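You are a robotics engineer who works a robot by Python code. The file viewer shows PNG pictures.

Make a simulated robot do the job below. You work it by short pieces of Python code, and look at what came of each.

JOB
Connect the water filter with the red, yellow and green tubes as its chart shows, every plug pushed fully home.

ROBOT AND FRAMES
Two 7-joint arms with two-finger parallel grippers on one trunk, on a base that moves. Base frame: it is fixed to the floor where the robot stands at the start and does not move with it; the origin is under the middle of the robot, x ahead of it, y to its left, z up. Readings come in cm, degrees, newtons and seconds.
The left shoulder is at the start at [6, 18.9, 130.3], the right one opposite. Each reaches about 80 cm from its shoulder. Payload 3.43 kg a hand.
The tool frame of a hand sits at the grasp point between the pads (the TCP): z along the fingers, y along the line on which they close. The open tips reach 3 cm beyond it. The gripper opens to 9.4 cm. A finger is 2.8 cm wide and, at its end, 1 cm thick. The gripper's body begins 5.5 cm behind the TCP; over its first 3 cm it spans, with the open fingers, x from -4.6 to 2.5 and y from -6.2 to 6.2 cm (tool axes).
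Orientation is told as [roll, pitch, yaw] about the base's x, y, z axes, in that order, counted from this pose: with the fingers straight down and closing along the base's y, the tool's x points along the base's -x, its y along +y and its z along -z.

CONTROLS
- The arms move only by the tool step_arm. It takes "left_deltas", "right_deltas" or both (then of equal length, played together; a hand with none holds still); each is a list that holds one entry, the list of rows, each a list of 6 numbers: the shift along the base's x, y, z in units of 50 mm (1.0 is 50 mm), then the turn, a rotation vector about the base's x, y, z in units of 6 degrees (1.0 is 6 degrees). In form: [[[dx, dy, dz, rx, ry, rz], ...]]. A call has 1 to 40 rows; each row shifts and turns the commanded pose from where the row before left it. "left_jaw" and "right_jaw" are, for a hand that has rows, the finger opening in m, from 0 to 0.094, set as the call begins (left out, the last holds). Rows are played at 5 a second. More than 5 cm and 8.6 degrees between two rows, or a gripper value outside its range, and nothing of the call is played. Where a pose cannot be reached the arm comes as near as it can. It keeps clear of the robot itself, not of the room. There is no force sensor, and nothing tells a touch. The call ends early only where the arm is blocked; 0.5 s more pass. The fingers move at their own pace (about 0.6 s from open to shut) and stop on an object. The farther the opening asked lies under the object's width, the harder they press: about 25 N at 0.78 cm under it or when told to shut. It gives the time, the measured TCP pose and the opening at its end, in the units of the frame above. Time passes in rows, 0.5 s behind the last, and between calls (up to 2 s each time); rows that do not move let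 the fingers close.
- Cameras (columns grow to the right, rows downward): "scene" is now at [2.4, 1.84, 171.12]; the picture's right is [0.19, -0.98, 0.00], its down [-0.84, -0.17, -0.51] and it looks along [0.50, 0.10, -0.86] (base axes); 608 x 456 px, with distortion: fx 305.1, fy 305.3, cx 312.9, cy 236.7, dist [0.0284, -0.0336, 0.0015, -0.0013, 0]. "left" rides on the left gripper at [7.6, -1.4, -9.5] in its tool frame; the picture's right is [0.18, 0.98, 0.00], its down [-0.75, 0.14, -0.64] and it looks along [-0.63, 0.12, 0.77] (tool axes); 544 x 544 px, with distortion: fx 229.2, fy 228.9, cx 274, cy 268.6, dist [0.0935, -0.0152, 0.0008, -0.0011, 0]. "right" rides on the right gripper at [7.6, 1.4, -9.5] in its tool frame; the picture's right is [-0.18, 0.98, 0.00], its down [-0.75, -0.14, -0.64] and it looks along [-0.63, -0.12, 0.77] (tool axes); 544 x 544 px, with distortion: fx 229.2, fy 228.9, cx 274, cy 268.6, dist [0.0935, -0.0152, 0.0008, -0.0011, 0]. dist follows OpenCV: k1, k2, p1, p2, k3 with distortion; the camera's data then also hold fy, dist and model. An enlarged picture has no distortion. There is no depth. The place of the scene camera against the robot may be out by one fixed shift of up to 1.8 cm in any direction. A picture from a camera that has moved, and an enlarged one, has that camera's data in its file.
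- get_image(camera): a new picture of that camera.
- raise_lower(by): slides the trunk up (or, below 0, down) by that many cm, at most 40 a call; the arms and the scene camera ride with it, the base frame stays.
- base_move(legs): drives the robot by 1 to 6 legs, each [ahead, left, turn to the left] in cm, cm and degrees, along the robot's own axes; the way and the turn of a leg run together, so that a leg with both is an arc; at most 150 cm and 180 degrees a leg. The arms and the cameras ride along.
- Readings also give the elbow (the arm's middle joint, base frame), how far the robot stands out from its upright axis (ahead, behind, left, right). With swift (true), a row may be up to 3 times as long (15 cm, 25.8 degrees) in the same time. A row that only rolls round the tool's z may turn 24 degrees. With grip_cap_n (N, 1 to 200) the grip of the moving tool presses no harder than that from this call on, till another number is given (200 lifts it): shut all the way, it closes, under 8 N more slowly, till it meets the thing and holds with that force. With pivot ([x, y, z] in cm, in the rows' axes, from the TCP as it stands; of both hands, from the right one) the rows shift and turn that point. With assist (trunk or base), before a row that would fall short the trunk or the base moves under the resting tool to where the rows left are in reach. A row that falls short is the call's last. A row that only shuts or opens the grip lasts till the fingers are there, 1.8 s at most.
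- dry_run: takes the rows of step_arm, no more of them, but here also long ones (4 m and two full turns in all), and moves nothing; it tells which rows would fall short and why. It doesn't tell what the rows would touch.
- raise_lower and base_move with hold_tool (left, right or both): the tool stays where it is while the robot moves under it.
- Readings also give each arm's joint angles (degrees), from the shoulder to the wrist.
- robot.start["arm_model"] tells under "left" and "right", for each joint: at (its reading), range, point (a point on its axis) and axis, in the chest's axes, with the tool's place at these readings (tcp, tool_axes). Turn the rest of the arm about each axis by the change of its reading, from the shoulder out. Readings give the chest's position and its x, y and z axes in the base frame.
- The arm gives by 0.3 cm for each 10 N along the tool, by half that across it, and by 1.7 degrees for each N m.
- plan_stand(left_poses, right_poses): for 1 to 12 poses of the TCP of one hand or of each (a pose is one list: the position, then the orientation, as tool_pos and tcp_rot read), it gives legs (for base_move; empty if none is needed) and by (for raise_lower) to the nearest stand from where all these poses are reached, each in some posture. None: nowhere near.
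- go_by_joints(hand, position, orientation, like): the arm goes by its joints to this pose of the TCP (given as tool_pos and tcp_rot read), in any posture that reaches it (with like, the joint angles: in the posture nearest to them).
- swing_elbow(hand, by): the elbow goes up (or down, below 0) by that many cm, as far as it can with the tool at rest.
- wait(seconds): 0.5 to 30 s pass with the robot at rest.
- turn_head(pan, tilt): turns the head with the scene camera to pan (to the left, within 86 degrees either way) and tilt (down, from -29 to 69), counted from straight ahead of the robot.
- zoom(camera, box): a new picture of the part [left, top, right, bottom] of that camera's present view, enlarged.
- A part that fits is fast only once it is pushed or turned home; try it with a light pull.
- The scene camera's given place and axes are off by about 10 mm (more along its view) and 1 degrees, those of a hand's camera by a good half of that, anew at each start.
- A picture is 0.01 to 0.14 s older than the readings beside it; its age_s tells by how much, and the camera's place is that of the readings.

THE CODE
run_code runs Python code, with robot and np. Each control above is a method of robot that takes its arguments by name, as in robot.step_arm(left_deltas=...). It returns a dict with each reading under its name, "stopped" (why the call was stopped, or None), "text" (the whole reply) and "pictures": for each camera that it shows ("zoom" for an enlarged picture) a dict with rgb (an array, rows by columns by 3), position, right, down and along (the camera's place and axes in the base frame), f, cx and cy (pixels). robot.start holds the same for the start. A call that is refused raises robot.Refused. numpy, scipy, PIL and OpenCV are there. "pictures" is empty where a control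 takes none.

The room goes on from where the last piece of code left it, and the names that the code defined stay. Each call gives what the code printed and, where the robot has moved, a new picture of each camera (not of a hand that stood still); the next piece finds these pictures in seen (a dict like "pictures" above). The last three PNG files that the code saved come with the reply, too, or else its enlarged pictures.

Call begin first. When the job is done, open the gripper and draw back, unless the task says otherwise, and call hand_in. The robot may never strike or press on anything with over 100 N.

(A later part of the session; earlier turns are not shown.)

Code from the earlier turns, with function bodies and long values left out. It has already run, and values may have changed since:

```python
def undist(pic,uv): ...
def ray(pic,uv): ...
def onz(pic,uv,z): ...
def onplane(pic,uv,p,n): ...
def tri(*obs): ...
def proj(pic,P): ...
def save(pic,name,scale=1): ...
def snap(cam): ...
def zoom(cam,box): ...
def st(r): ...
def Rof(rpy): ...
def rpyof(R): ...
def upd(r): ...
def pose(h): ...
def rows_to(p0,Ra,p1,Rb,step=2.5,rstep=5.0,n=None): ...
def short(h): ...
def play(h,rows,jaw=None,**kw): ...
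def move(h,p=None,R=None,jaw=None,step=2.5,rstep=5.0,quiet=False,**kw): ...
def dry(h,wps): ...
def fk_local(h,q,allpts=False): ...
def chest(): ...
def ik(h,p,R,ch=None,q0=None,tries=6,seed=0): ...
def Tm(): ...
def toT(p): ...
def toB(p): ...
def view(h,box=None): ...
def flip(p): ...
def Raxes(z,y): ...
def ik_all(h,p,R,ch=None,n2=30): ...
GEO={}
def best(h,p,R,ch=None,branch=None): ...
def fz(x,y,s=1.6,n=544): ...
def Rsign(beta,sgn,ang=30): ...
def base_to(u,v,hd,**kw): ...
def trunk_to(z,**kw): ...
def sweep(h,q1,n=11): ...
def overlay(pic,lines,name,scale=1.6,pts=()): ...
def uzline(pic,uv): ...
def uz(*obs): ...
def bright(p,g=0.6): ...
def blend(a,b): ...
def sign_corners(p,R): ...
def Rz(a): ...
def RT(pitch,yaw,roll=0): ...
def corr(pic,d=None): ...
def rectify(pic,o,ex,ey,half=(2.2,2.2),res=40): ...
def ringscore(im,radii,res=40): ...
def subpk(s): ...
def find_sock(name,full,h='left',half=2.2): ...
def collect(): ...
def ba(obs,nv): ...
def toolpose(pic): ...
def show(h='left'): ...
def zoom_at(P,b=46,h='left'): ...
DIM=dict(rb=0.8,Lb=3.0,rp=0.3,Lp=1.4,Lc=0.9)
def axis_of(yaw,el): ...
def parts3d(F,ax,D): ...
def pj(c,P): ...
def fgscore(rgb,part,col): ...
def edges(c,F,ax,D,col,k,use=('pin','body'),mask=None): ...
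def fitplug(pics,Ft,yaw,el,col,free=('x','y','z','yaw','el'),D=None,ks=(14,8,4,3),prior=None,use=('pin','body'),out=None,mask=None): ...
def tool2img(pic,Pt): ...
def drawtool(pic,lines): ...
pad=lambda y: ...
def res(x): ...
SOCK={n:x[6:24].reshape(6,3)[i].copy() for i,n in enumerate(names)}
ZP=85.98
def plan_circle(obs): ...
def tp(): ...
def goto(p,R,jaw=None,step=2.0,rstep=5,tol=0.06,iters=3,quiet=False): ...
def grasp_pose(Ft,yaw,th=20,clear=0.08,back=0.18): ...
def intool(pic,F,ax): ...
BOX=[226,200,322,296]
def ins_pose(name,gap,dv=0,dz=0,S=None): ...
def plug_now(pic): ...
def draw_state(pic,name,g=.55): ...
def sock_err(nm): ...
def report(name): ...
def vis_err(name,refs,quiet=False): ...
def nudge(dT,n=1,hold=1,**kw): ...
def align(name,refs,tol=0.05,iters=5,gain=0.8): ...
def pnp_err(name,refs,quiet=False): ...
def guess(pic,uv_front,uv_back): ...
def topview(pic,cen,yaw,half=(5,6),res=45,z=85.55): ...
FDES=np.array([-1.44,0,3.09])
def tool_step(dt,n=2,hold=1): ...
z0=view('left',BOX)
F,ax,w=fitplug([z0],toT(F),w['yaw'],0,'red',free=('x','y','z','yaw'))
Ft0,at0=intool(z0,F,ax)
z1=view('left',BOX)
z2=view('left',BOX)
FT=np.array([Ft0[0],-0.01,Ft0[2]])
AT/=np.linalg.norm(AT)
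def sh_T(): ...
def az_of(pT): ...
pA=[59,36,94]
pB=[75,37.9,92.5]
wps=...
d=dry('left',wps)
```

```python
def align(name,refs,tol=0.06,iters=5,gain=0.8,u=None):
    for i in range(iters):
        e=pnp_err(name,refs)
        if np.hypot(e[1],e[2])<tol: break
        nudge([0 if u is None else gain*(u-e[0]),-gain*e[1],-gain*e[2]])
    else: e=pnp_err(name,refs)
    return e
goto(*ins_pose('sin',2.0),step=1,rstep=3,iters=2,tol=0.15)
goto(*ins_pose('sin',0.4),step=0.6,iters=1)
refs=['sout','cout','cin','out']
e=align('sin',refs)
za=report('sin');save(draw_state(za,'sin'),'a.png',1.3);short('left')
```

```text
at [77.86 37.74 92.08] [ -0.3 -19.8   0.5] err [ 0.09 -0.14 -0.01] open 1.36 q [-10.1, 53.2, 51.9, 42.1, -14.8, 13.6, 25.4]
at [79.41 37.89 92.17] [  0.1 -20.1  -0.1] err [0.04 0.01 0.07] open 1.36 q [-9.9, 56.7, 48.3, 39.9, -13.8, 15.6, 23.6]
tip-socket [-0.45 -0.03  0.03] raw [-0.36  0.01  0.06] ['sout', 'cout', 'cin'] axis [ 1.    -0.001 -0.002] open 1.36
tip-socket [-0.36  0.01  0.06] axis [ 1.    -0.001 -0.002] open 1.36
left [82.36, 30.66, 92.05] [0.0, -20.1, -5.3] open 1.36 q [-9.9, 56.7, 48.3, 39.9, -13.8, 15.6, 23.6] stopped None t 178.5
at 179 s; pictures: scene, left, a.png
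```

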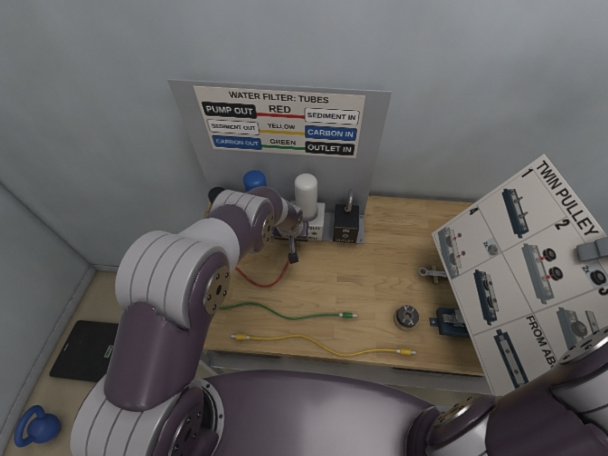

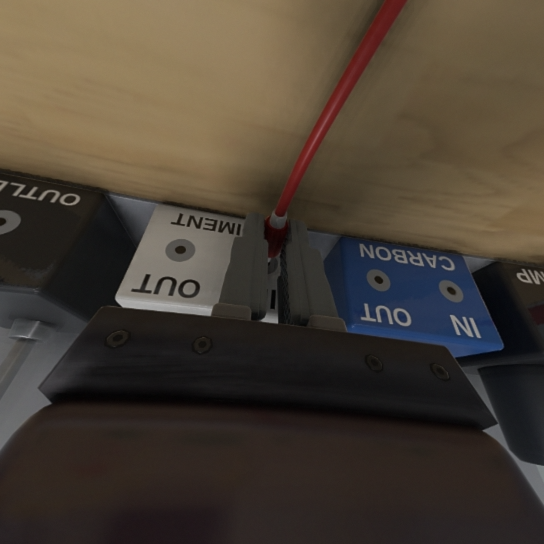

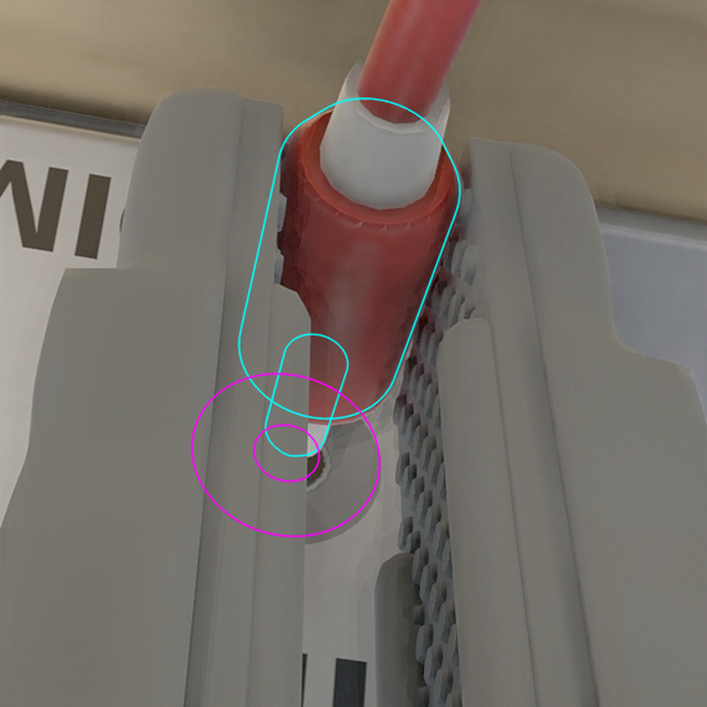

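```python
def push_in(name,refs,e,over=0.75):
    cmd=e[0];zz=[]
    for tgt in (0.1,0.55,1.0,1.5,DIM['Lp']+over-0.25,DIM['Lp']+over):
        nudge([tgt-cmd,0,0],n=2);cmd=tgt;print('cmd',round(cmd,2),end=' ');e=pnp_err(name,refs);zz.append(view('left',BOX))
        if cmd-e[0]>0.6 and e[0]<0.4: print('blocked');break
    save(np.hstack([draw_state(zz[i],name) for i in (1,-2,-1)]),'a.png');short('left')
    return cmd,e
cmd,e=push_in('sin',refs,e)
```

```text
cmd 0.1 tip-socket [ 0.08 -0.02  0.02] raw [-0.01 -0.16  0.04] ['sout', 'cout', 'cin'] axis [ 1.    -0.001 -0.003] open 1.36
cmd 0.55 tip-socket [ 0.43 -0.02  0.02] raw [ 0.52 -0.18 -0.04] ['sout', 'cout', 'cin'] axis [ 1.    -0.001 -0.006] open 1.35
cmd 1.0 tip-socket [ 0.69 -0.02  0.02] raw [ 0.8   0.02 -0.06] ['sout', 'cout', 'cin'] axis [ 1.    -0.006 -0.009] open 1.35
cmd 1.5 tip-socket [ 0.86 -0.02  0.02] raw [ 0.81 -0.08  0.01] ['sout', 'cout', 'cin'] axis [ 1.    -0.007 -0.014] open 1.35
cmd 1.87 tip-socket [ 1.28 -0.02  0.01] raw [ 1.19  0.02 -0.03] ['sout', 'cout', 'cin'] axis [ 1.    -0.006 -0.017] open 1.35
cmd 2.12 tip-socket [ 1.27 -0.02  0.02] raw [ 1.25 -0.1  -0.08] ['sout', 'cout', 'cin'] axis [ 1.    -0.006 -0.018] open 1.35
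left [84.2, 30.4, 92.08] [0.0, -19.3, -5.4] open 1.35 q [-9.2, 62.9, 41.5, 36.5, -9.2, 20.4, 18.1] stopped None t 182.8
at 183 s; pictures: scene, left, a.png
```

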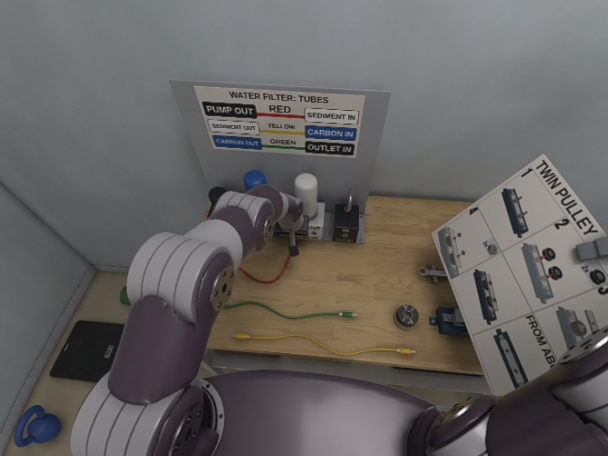

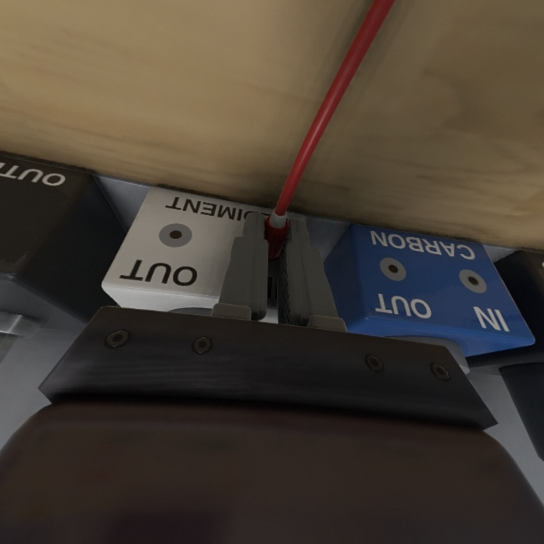

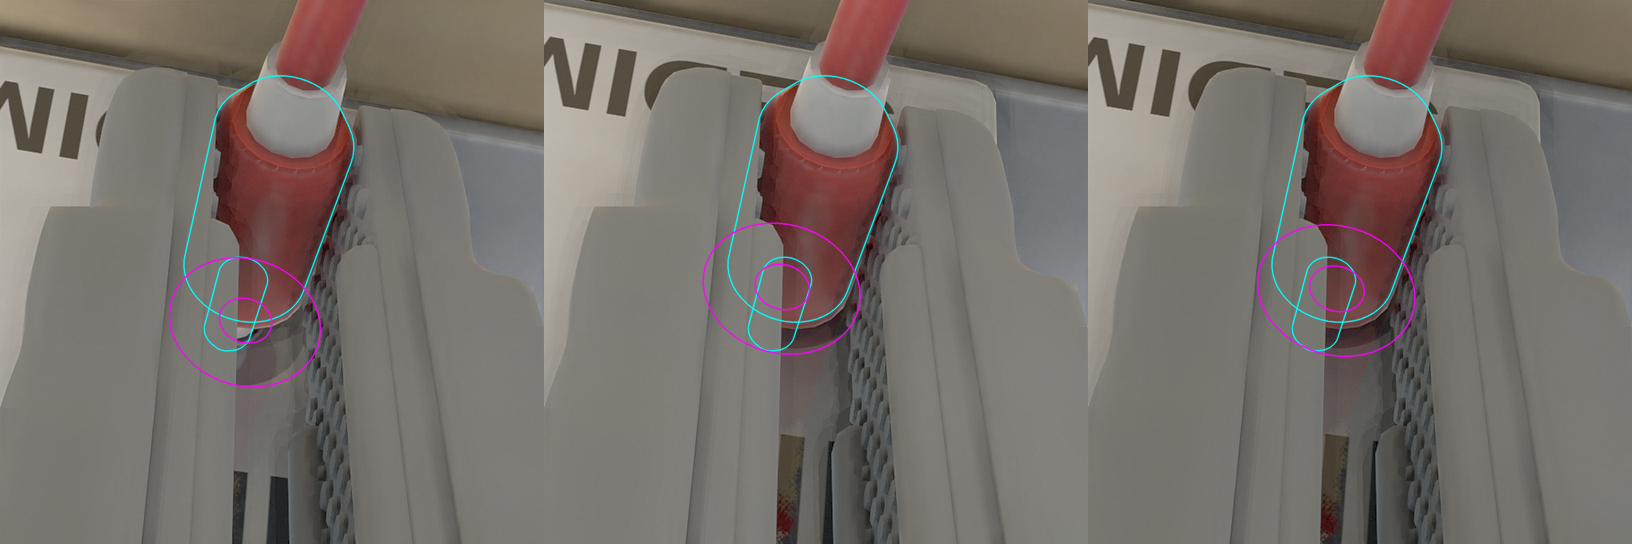

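```python
def finish(name,refs,cmd,e,col):
    home=e[0]
    nudge([home-0.3-cmd,0,0],n=4);print('pull',end=' ');e=pnp_err(name,refs)
    nudge([0.75,0,0],n=3);print('push',end=' ');e=pnp_err(name,refs)
    nudge([-0.42,0,0],n=2)
    play('left',[[0]*6]*3,jaw=0.03)
    p,R=tp();goto(p+toB([-1.5,0,4]),R,step=1,iters=1)
    za=zoom_at(toB(SOCK[name]),46);save(bright(za),'a.png');return za
za=finish('sin',refs,cmd,e,'red')
```

```text
pull tip-socket [ 1.26 -0.03  0.03] raw [ 1.16 -0.16  0.03] ['sout', 'cout', 'cin'] axis [ 1.    -0.005  0.003] open 1.35
push tip-socket [ 1.28 -0.03  0.01] raw [ 1.3  -0.01 -0.12] ['sout', 'cout', 'cin'] axis [ 1.    -0.005 -0.009] open 1.35
at [79.62 37.89 96.08] [  0.1 -20.   -0.4] err [-0.02  0.05 -0.08] open 2.97 q [-9.5, 49.5, 48.5, 44.9, -11.4, 17.5, 20.6]
at 188 s; pictures: scene, left, a.png
```

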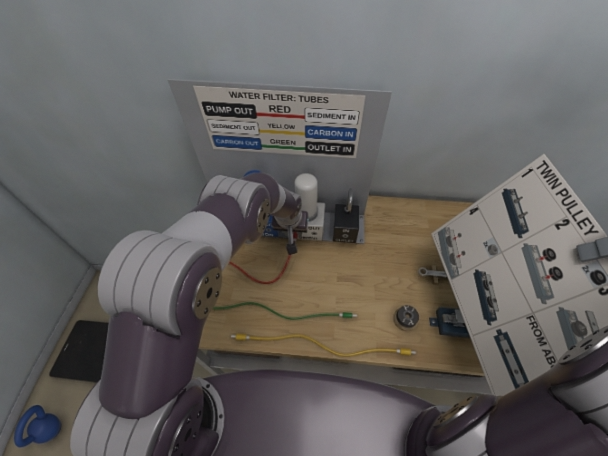

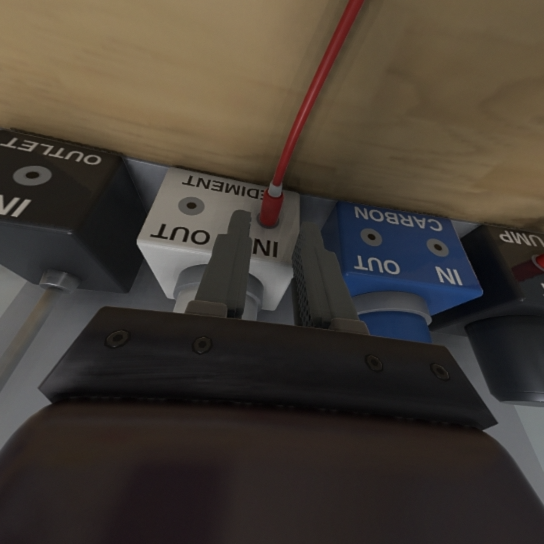

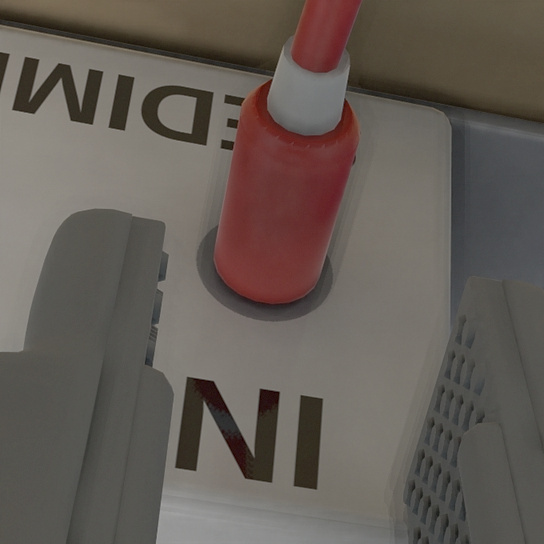

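```python
move('left',toB([72,34,101]),RT(-25,-12),jaw=0.094);Va=view('left')
move('left',toB([68,44,103]),RT(-25,-35));Vb=view('left')
save(np.hstack([flip(Va),flip(Vb)]),'a.png',1.5)
move('left',toB([56,62,106]),RT(-10,0))
sA=zoom('scene',[160,180,460,405]);save(sA,'b.png',1.5)
```

```text
left [74.48, 27.6, 101.09] [0.1, -25.2, -16.9] open 9.38 q [-15.4, 20.7, 70.5, 58.9, -23.1, 5.1, 27.2] stopped None t 189.5
left [71.64, 37.72, 102.87] [0.0, -25.2, -40.5] open 9.38 q [4.9, 35.4, 27.8, 104.6, -63.6, -17.4, 26.1] stopped None t 191.0
left [61.54, 56.7, 105.98] [-0.2, -10.1, -5.2] open 9.38 q [32.1, 38.1, 2.9, 131.4, -79.0, -5.4, 48.3] stopped None t 193.4
at 193 s; pictures: scene, left, a.png, b.png
```

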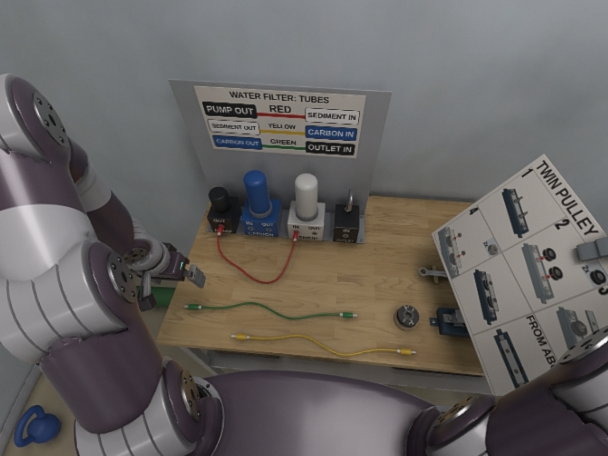

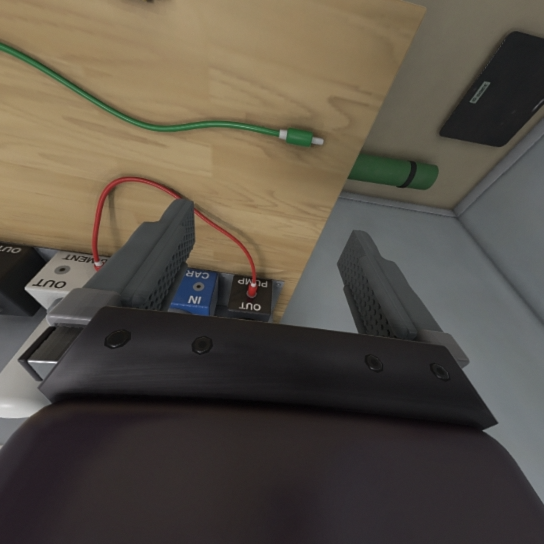

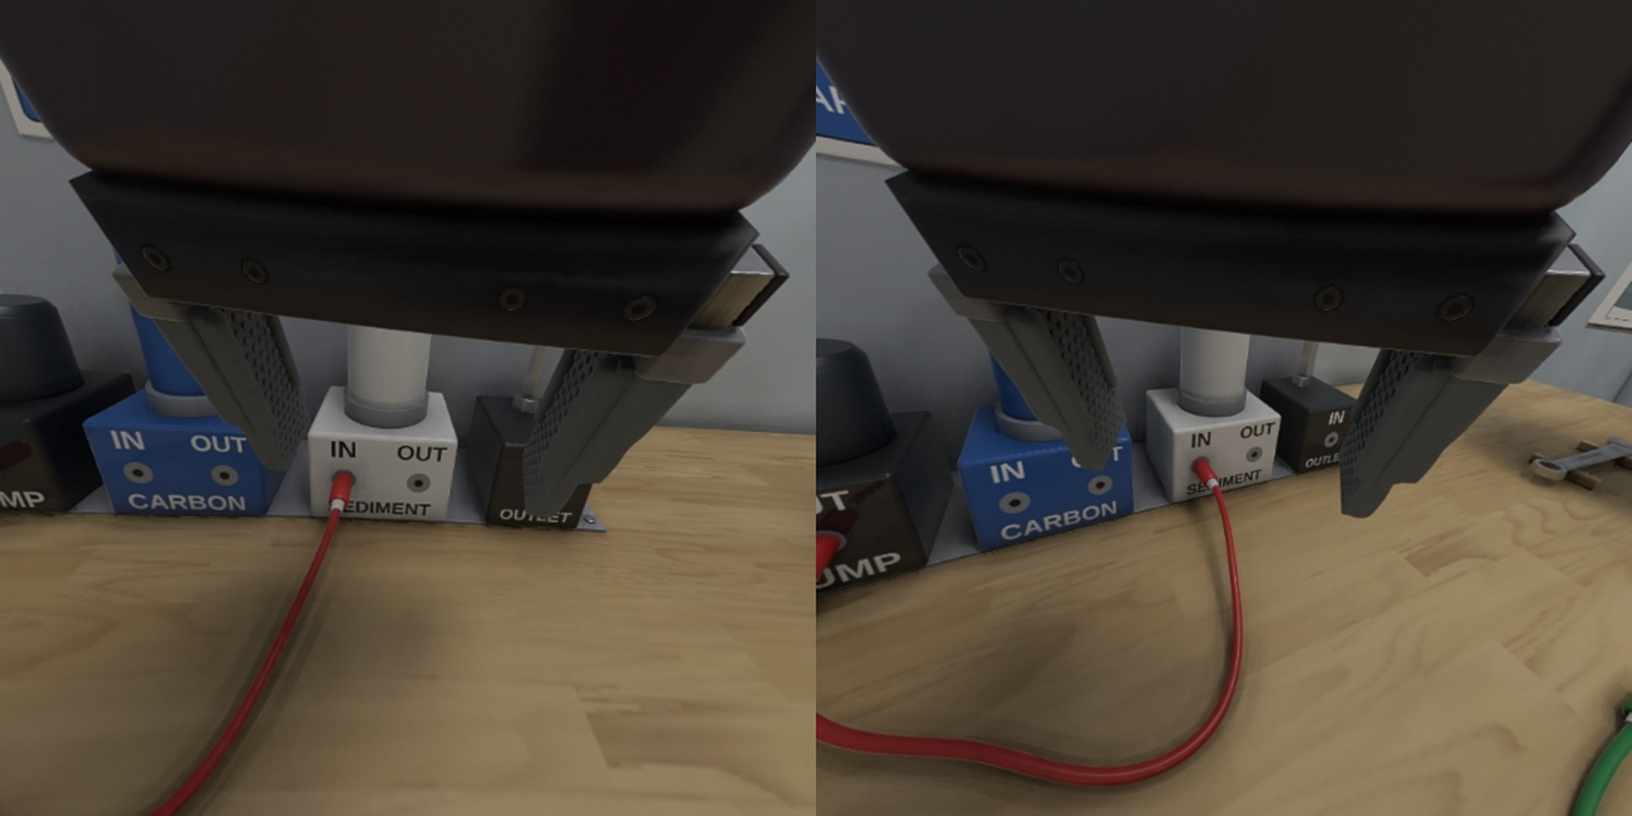

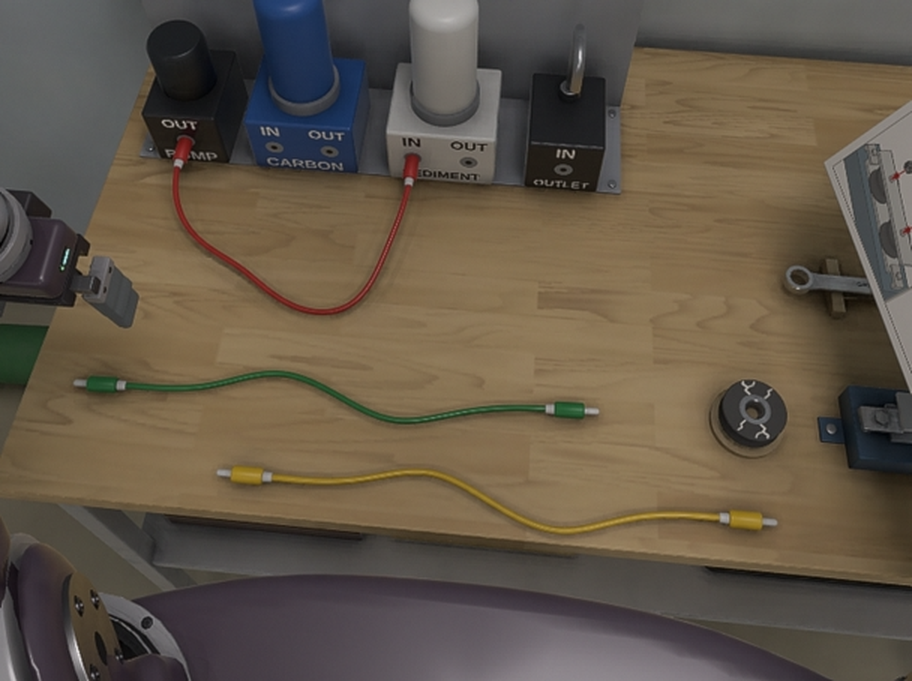

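```python
Fg=np.array([49.6,50.6,ZP]);yg=90
pg,Rgp=grasp_pose(Fg,yg)
wps=[(toB([54,58,103]),RT(-5,30)),(pg+[0,0,7]+axis_of(yg,0)*1.5,RT(-15,yg))]
d=dry('left',wps)
if 'fall short' not in d['text']:
    for p,R in wps: move('left',p,R,jaw=0.04)
```

```text
every row is in reach
left [58.71, 52.94, 103.06] [0.2, -5.0, 25.3] open 4.02 q [23.3, 21.8, 37.8, 114.7, -49.4, 1.2, 57.5] stopped None t 195.3
left [53.8, 45.14, 95.33] [-0.1, -15.0, 84.9] open 4.02 q [-4.3, -1.5, 96.3, 76.5, -56.9, 17.9, 150.9] stopped None t 198.4
at 198 s; pictures: scene, left
```

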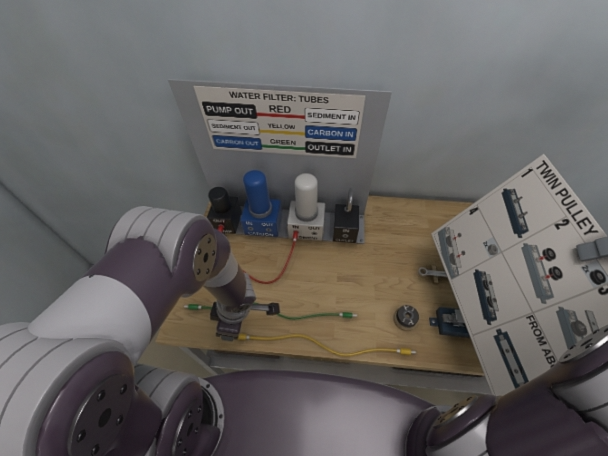

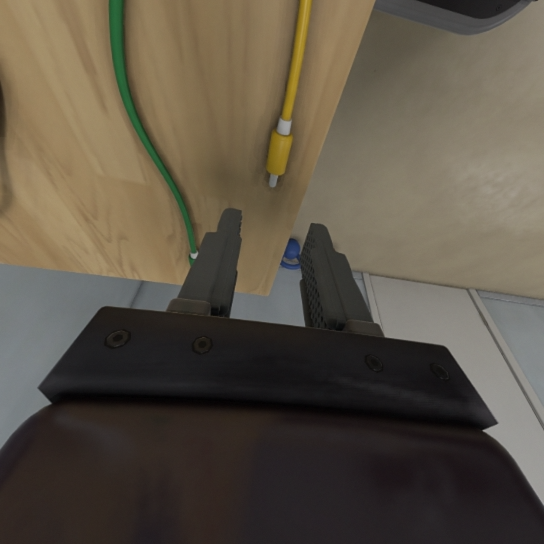

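```python
def approach(col,Fg,yg,th=20,jaw=0.028,clear=0.1):
    z=zoom_at(toB(Fg)-axis_of(yg,0)*1.2,55)
    F,ax,w=fitplug([z],Fg,yg,0,col,free=('x','y','yaw'),ks=(30,20,12,6,4),out='b.png')
    Fr=toT(F);yr=w['yaw'];pg,Rgp=grasp_pose(Fr,yr,th=th,clear=clear)
    d=dry('left',[(pg+[0,0,3],Rgp),(pg,Rgp)])
    if 'fall short' in d['text']: return None
    goto(pg+[0,0,3.5],Rgp,jaw=jaw,step=1,iters=1)
    goto(pg+[0,0,1.6],Rgp,step=0.7,iters=2,tol=0.15)
    z=view('left',[220,176,330,286]);F,ax,w=fitplug([z],Fr,yr,0,col,free=('x','y','z','yaw'),ks=(20,12,6,4,3),out='a.png');Ft0,at0=intool(z,F,ax)
    return F,w,Ft0,at0
V=view('left');Fg,yg=guess(V,(276,170),(282,136));print(Fg,yg)
F,w,Ft0,at0=approach('yellow',Fg,yg)
```

```text
[49.6220141  50.37140523 85.98      ] 91.61666364092494
fit {'x': 49.69, 'y': 50.24, 'z': 85.98, 'yaw': 90.44, 'el': 0.0} med res 0.57 n 97
every row is in reach
at [49.87 47.85 92.06] [ -0.1 -20.1  90.4] err [ 0.16 -0.01  0.15] open 2.83 q [-12.9, 12.7, 94.6, 67.3, -62.8, 21.9, 166.2]
at [49.74 47.87 90.03] [  0.2 -20.1  90.5] err [0.03 0.02 0.01] open 2.83 q [-13.1, 19.5, 93.8, 63.2, -66.5, 21.2, 170.4]
fit {'x': 49.71, 'y': 50.35, 'z': 85.83, 'yaw': 90.22, 'el': 0.0} med res 0.55 n 77
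in tool F [-0.88 -0.    4.79] lean 20.1 side -0.3
at 201 s; pictures: scene, left, b.png, a.png
```

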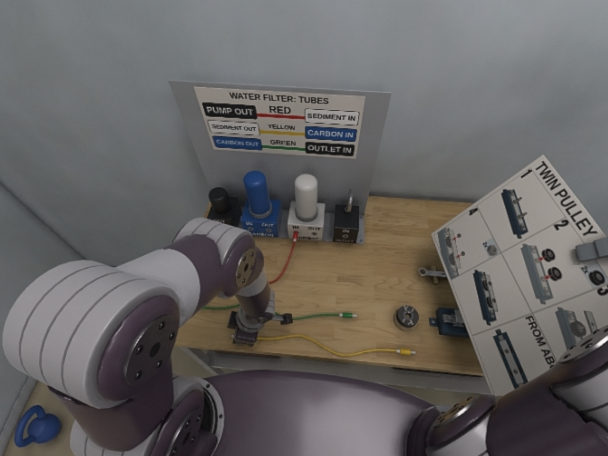

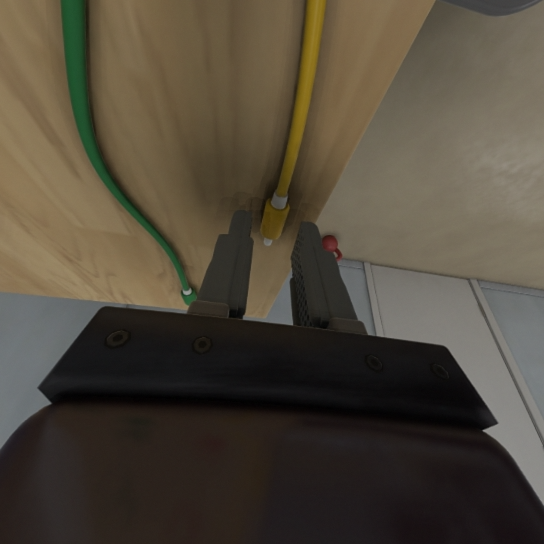

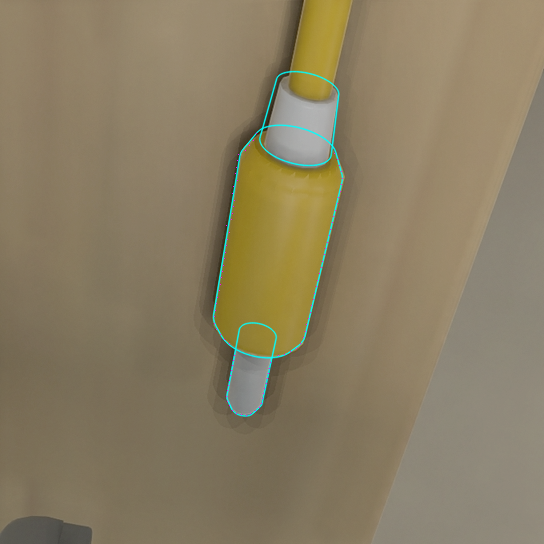

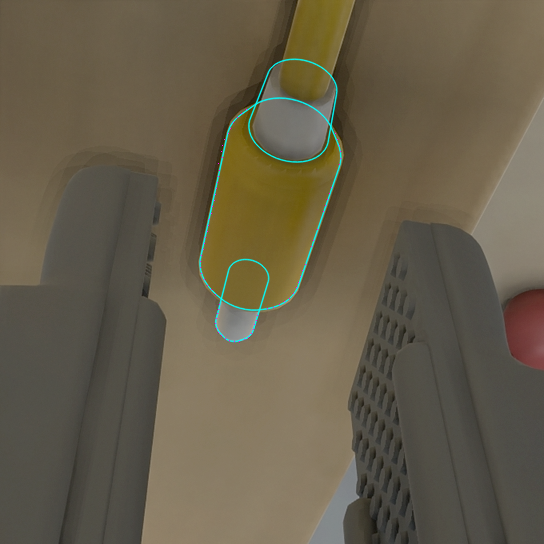

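```python
def grab(col,F,w,Ft0,des=FDES,lift=5):
    global FT,AT
    tool_step(Ft0-des,n=3)
    z0=view('left',BOX);F,ax,w=fitplug([z0],toT(F),w['yaw'],0,col,free=('x','y','z','yaw'),ks=(20,12,6,4,3));Ft0,at0=intool(z0,F,ax)
    if np.linalg.norm(Ft0-des)>0.14:
        tool_step(np.clip(Ft0-des,-0.3,0.3),n=1)
        z0=view('left',BOX);F,ax,w=fitplug([z0],toT(F),w['yaw'],0,col,free=('x','y','z','yaw'),ks=(20,12,6,4,3));Ft0,at0=intool(z0,F,ax)
    play('left',[[0]*6]*4,jaw=0.0);short('left')
    z1=view('left',BOX)
    nudge([0,0,lift],n=5)
    z2=view('left',BOX)
    FT=np.array([Ft0[0],-0.01,Ft0[2]]);AT=np.array([at0[0],0,at0[2]]);AT/=np.linalg.norm(AT)
    save(np.hstack([bright(z0),draw_state(z1,'sin'),draw_state(z2,'sin')]),'a.png');short('left')
grab('yellow',F,w,Ft0,des=np.array([-1.44,0,3.12]))
```

```text
fit {'x': 49.7, 'y': 50.19, 'z': 85.91, 'yaw': 90.63, 'el': 0.0} med res 0.85 n 73
in tool F [-1.33 -0.04  3.09] lean 20.3 side 0.1
left [53.78, 43.21, 88.35] [0.1, -20.3, 85.3] open 1.32 q [-13.0, 23.8, 95.1, 58.0, -67.5, 21.2, 171.5] stopped None t 203.9
left [53.85, 43.37, 93.18] [0.2, -20.3, 85.3] open 1.32 q [-12.8, 12.4, 89.5, 73.8, -64.9, 21.6, 168.5] stopped None t 205.6
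at 206 s; pictures: scene, left, a.png
```

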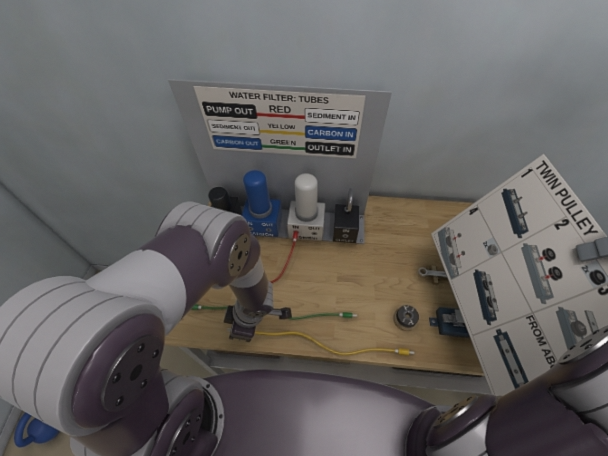

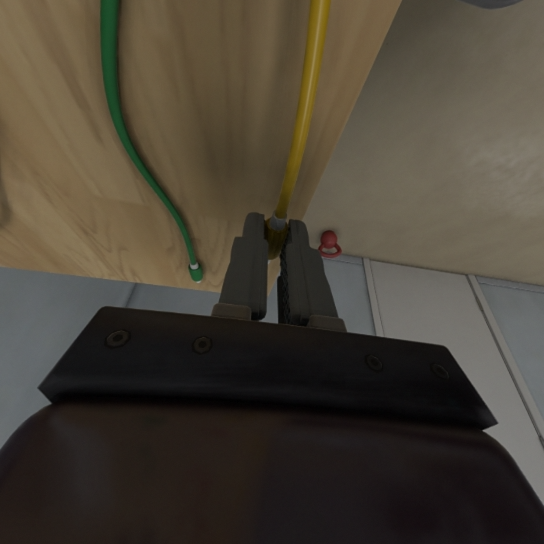

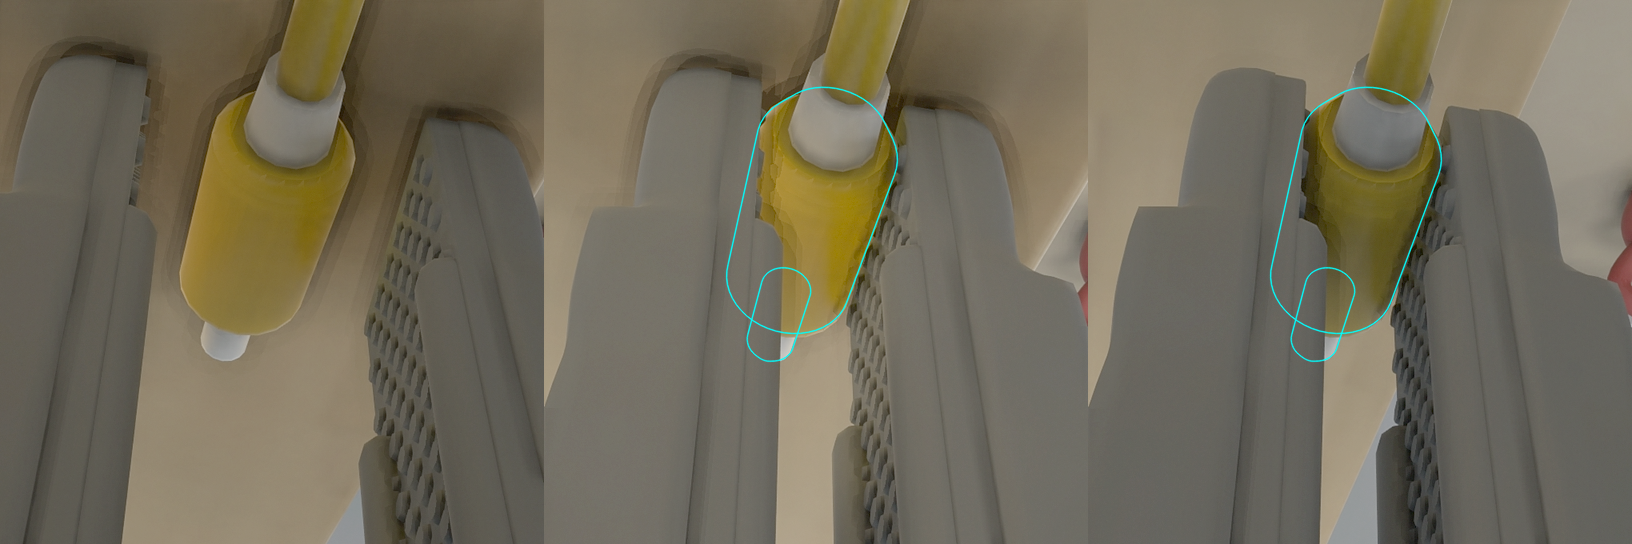

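```python
wps=[(toB([58,54,96]),RT(-20,75)),(toB([68,56,96]),RT(-20,50)),(toB([75,54,95]),RT(-20,25)),ins_pose('cin',2.0),ins_pose('cin',-2)]
d=dry('left',wps)
if 'fall short' not in d['text']:
    for p,R in wps[:4]: move('left',p,R,step=1.2,rstep=3)
```

```text
left hand would fall short: row 8 (row 8: the arm can't take that pose from this posture; short by 3.7 cm and 0.0 degrees; another posture of the arm reaches the last pose; with assist the robot looks for a place from which the rows are in reach)
at 206 s; pictures: scene
```

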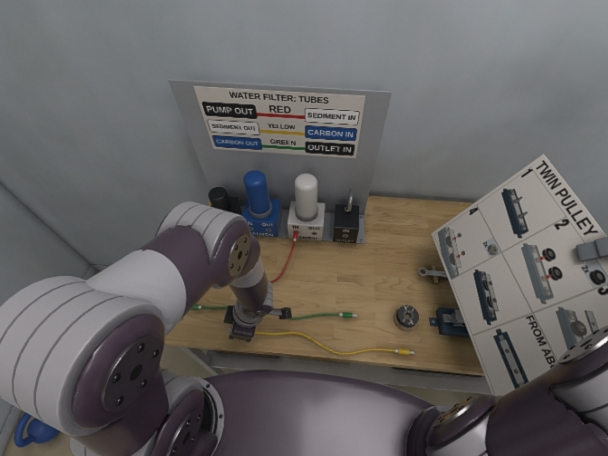

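```python
wps=[(toB([58,54,96]),RT(-20,75)),(toB([68,56,97]),RT(-12,55)),(toB([75,54,96]),RT(-8,25)),(toB([76,53,95]),RT(-8,3)),ins_pose('cin',2.0),ins_pose('cin',-2)]
d=dry('left',wps)
if 'fall short' not in d['text']:
    for p,R in wps[:5]: move('left',p,R,step=1.2,rstep=3)
```

```text
every row is in reach
left [62.72, 48.57, 96.11] [0.2, -20.0, 69.7] open 1.32 q [2.2, 18.4, 75.8, 74.3, -73.6, 20.1, 145.4] stopped None t 207.9
left [72.59, 49.63, 97.01] [-0.3, -12.1, 50.1] open 1.32 q [9.8, 46.8, 26.9, 90.0, -48.0, 11.5, 93.4] stopped None t 210.1
left [79.56, 47.28, 95.95] [0.1, -8.0, 20.0] open 1.32 q [9.0, 66.6, 1.8, 85.0, -7.1, 19.1, 23.7] stopped None t 212.6
left [80.39, 46.09, 94.86] [0.1, -7.8, -2.0] open 1.32 q [8.8, 69.2, 1.5, 81.8, 1.9, 19.8, -6.3] stopped None t 214.7
left [82.22, 45.45, 91.97] [0.2, -20.0, -5.4] open 1.32 q [9.0, 65.4, 19.3, 72.5, 41.7, 4.1, -49.5] stopped None t 216.2
at 216 s; pictures: scene, left
```

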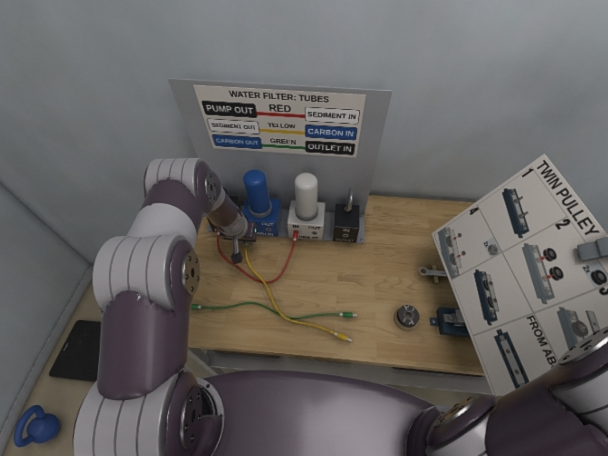

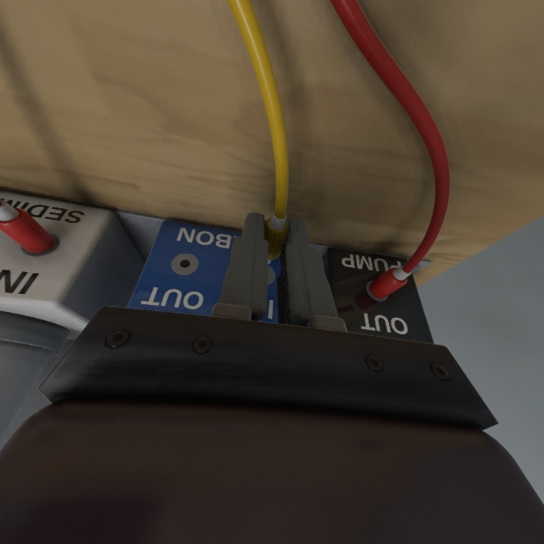

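```python
refs=['cout']
pnp_err('cin',refs)
goto(*ins_pose('cin',0.45),step=0.6,iters=2,tol=0.12)
e=align('cin',refs,tol=0.08,iters=3,gain=0.7)
za=report('cin');save(draw_state(za,'cin'),'a.png',1.3);short('left')
```

```text
tip-socket [-1.9  -0.15  0.06] raw [-1.84 -0.12  0.14] ['cout'] axis [ 1.    -0.006 -0.008] open 1.32
at [79.26 52.87 91.91] [ -0.  -20.5   0. ] err [-0.07  0.02 -0.05] open 1.32 q [8.9, 71.0, 9.6, 75.0, 35.7, 4.8, -42.9]
tip-socket [-0.47 -0.01  0.05] raw [-0.51  0.02 -0.04] ['cout'] axis [1.    0.    0.003] open 1.32
tip-socket [-0.51  0.02 -0.04] axis [1.    0.    0.003] open 1.32
left [83.77, 45.57, 91.99] [0.0, -20.5, -5.0] open 1.32 q [8.9, 71.0, 9.6, 75.0, 35.7, 4.8, -42.9] stopped None t 218.3
at 218 s; pictures: scene, left, a.png
```

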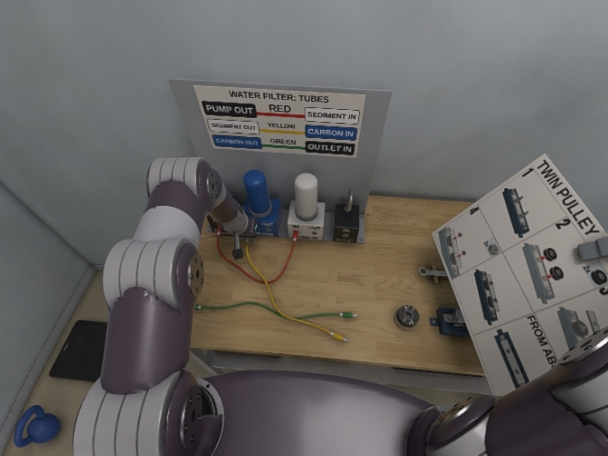

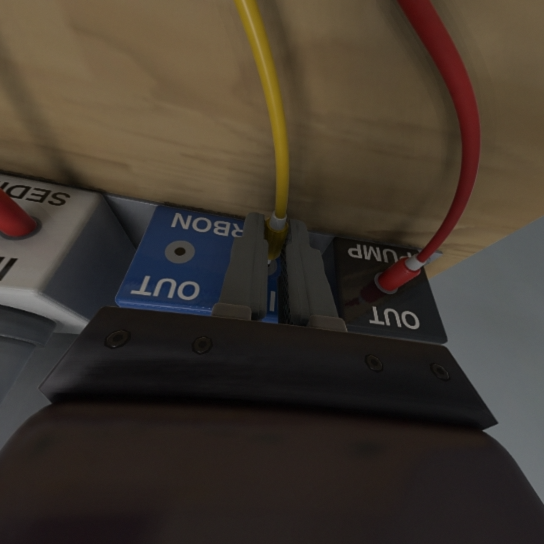

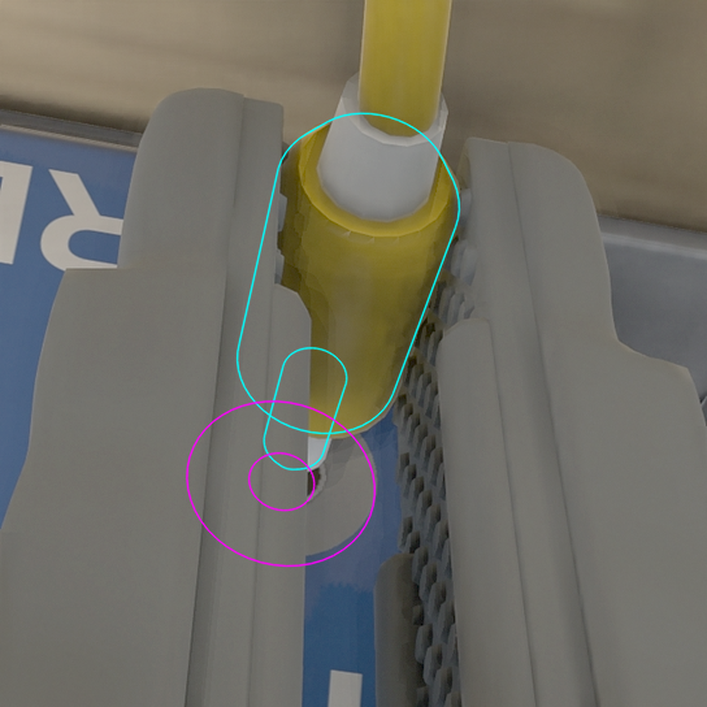

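```python
cmd,e=push_in('cin',refs,e)
```

```text
cmd 0.1 tip-socket [ 0.19 -0.08 -0.02] raw [ 0.24 -0.01  0.03] ['cout'] axis [1.    0.002 0.003] open 1.32
cmd 0.55 tip-socket [ 0.34 -0.05  0.07] raw [ 0.36 -0.02  0.08] ['cout'] axis [ 1. -0.  0.] open 1.32
cmd 1.0 tip-socket [ 0.68 -0.05  0.09] raw [ 0.65 -0.1   0.07] ['cout'] axis [ 1.    -0.003 -0.001] open 1.32
cmd 1.5 tip-socket [ 0.93 -0.07  0.01] raw [ 0.9  -0.09 -0.02] ['cout'] axis [ 1.     0.    -0.005] open 1.32
cmd 1.87 tip-socket [ 1.4  -0.09  0.  ] raw [ 1.35 -0.18 -0.02] ['cout'] axis [ 1.     0.001 -0.003] open 1.32
cmd 2.12 tip-socket [ 1.34 -0.07  0.03] raw [ 1.37 -0.1   0.09] ['cout'] axis [ 1.     0.001 -0.006] open 1.32
left [85.55, 45.36, 92.12] [0.0, -19.8, -5.1] open 1.32 q [8.5, 79.0, -1.8, 74.1, 16.1, 9.3, -22.8] stopped None t 223.6
at 224 s; pictures: scene, left, a.png
```

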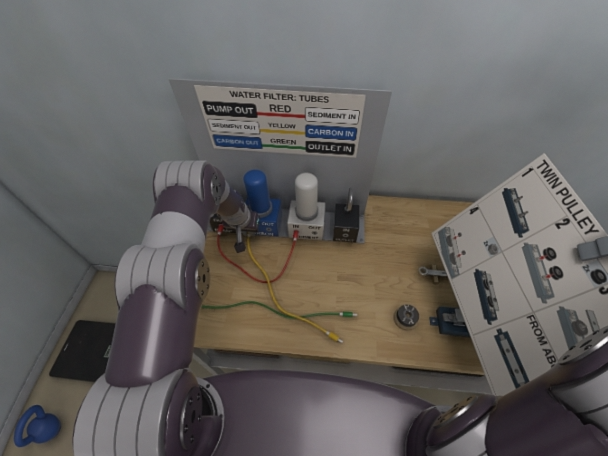

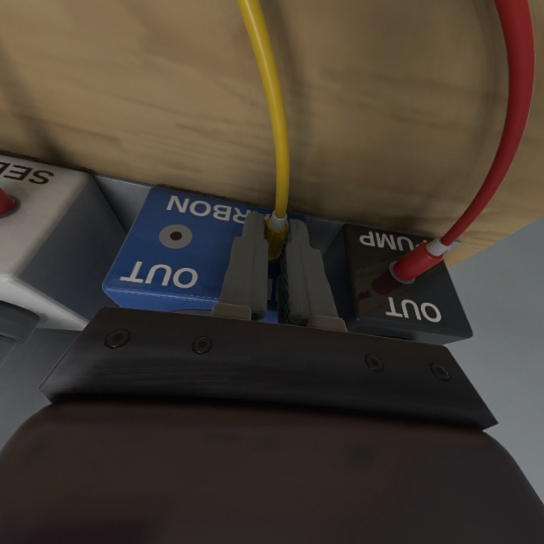

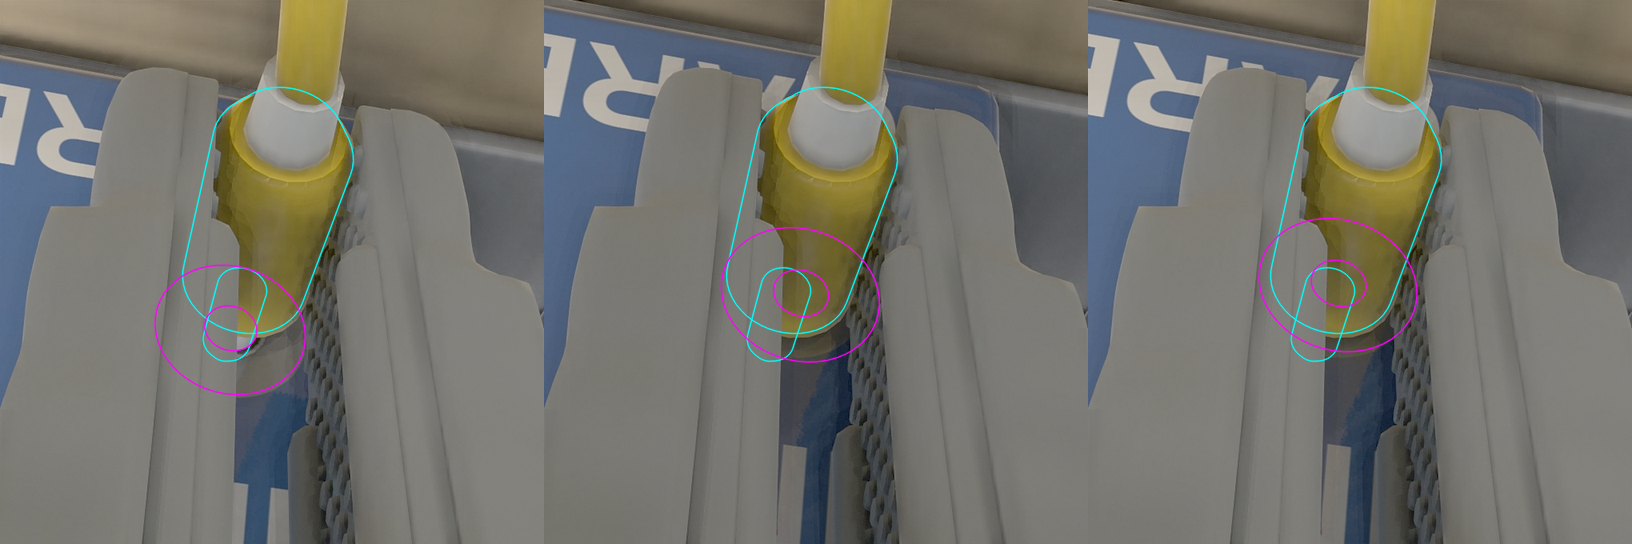

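```python
za=finish('cin',refs,cmd,e,'yellow')
S7=snap('scene');a=toT(onz(S7,(339,339),86.2));b=toT(onz(S7,(329,334),86.2));print(a,b)
Fg=(a+b)/2+[1.2,0,0];Fg[2]=ZP;yg=-120
wps=[(toB([72,45,101]),RT(-10,-35)),(toB(Fg+[0,0,9.5]),RT(-12,yg))]
d=dry('left',wps)
if 'fall short' not in d['text']:
    for p,R in wps: move('left',p,R,jaw=0.05)
```

```text
pull tip-socket [ 1.39 -0.08  0.  ] raw [ 1.42 -0.04  0.03] ['cout'] axis [ 1.    -0.001  0.006] open 1.32
push tip-socket [ 1.39 -0.09 -0.02] raw [ 1.39 -0.14 -0.  ] ['cout'] axis [ 1.     0.001 -0.006] open 1.32
at [79.68 52.73 96.02] [  0.2 -20.4  -0.1] err [-0.01 -0.06  0.15] open 2.93 q [8.8, 67.8, 3.2, 82.9, 25.6, 6.2, -32.8]
[49.40559419 23.11212283 86.2       ] [50.58364421 25.91808288 86.2       ]
every row is in reach
left [75.79, 38.27, 100.97] [0.1, -9.8, -39.7] open 5.05 q [1.3, 52.2, 8.4, 95.9, 20.3, 16.2, -54.0] stopped None t 231.5
left [53.08, 19.93, 95.45] [-0.3, -11.9, -125.3] open 5.05 q [-33.7, 32.0, 53.8, 85.3, 56.0, 14.4, -140.6] stopped None t 235.5
at 235 s; pictures: scene, left, a.png
```

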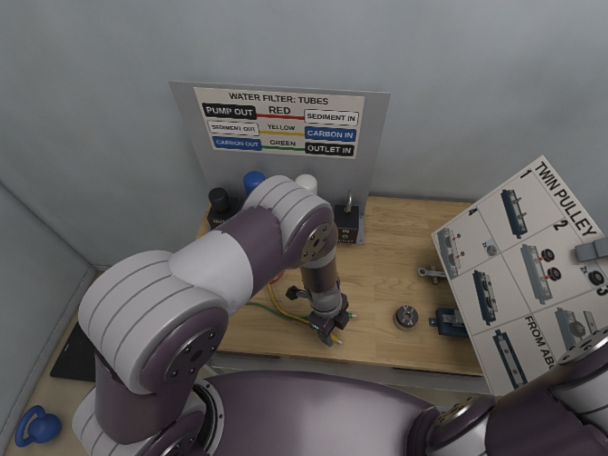

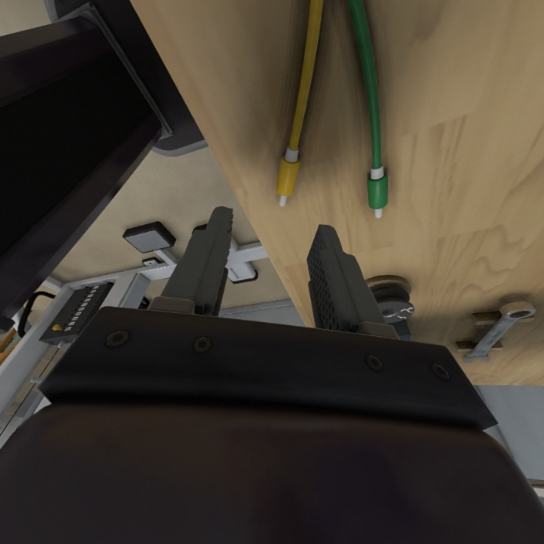

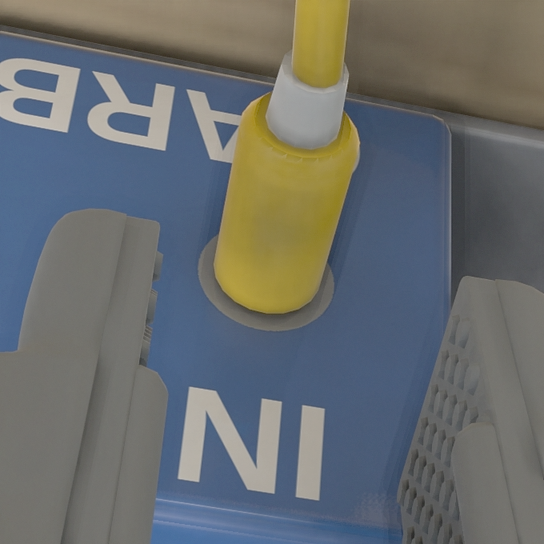

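```python
V=view('left');Fg,yg=guess(V,(285,192),(290,163));print(Fg,yg)
F,w,Ft0,at0=approach('yellow',Fg,yg)
```

```text
[51.03704411 22.59106661 85.98      ] -115.80859781053995
fit {'x': 51.09, 'y': 22.79, 'z': 85.98, 'yaw': -116.51, 'el': 0.0} med res 0.66 n 97
every row is in reach
at [51.94 24.88 91.79] [   0.2  -20.2 -116.2] err [-0.21 -0.05 -0.12] open 2.84 q [-27.4, 33.7, 65.8, 70.4, 67.0, 22.0, -152.9]
at [52.28 24.84 90.03] [  -0.1  -20.  -116.6] err [ 0.13 -0.09  0.02] open 2.84 q [-27.4, 38.1, 65.5, 66.6, 66.6, 22.0, -153.1]
fit {'x': 51.0, 'y': 22.54, 'z': 85.74, 'yaw': -117.0, 'el': 0.0} med res 0.4 n 85
in tool F [-1.   -0.11  4.93] lean 20.1 side -0.4
at 238 s; pictures: scene, left, b.png, a.png
```

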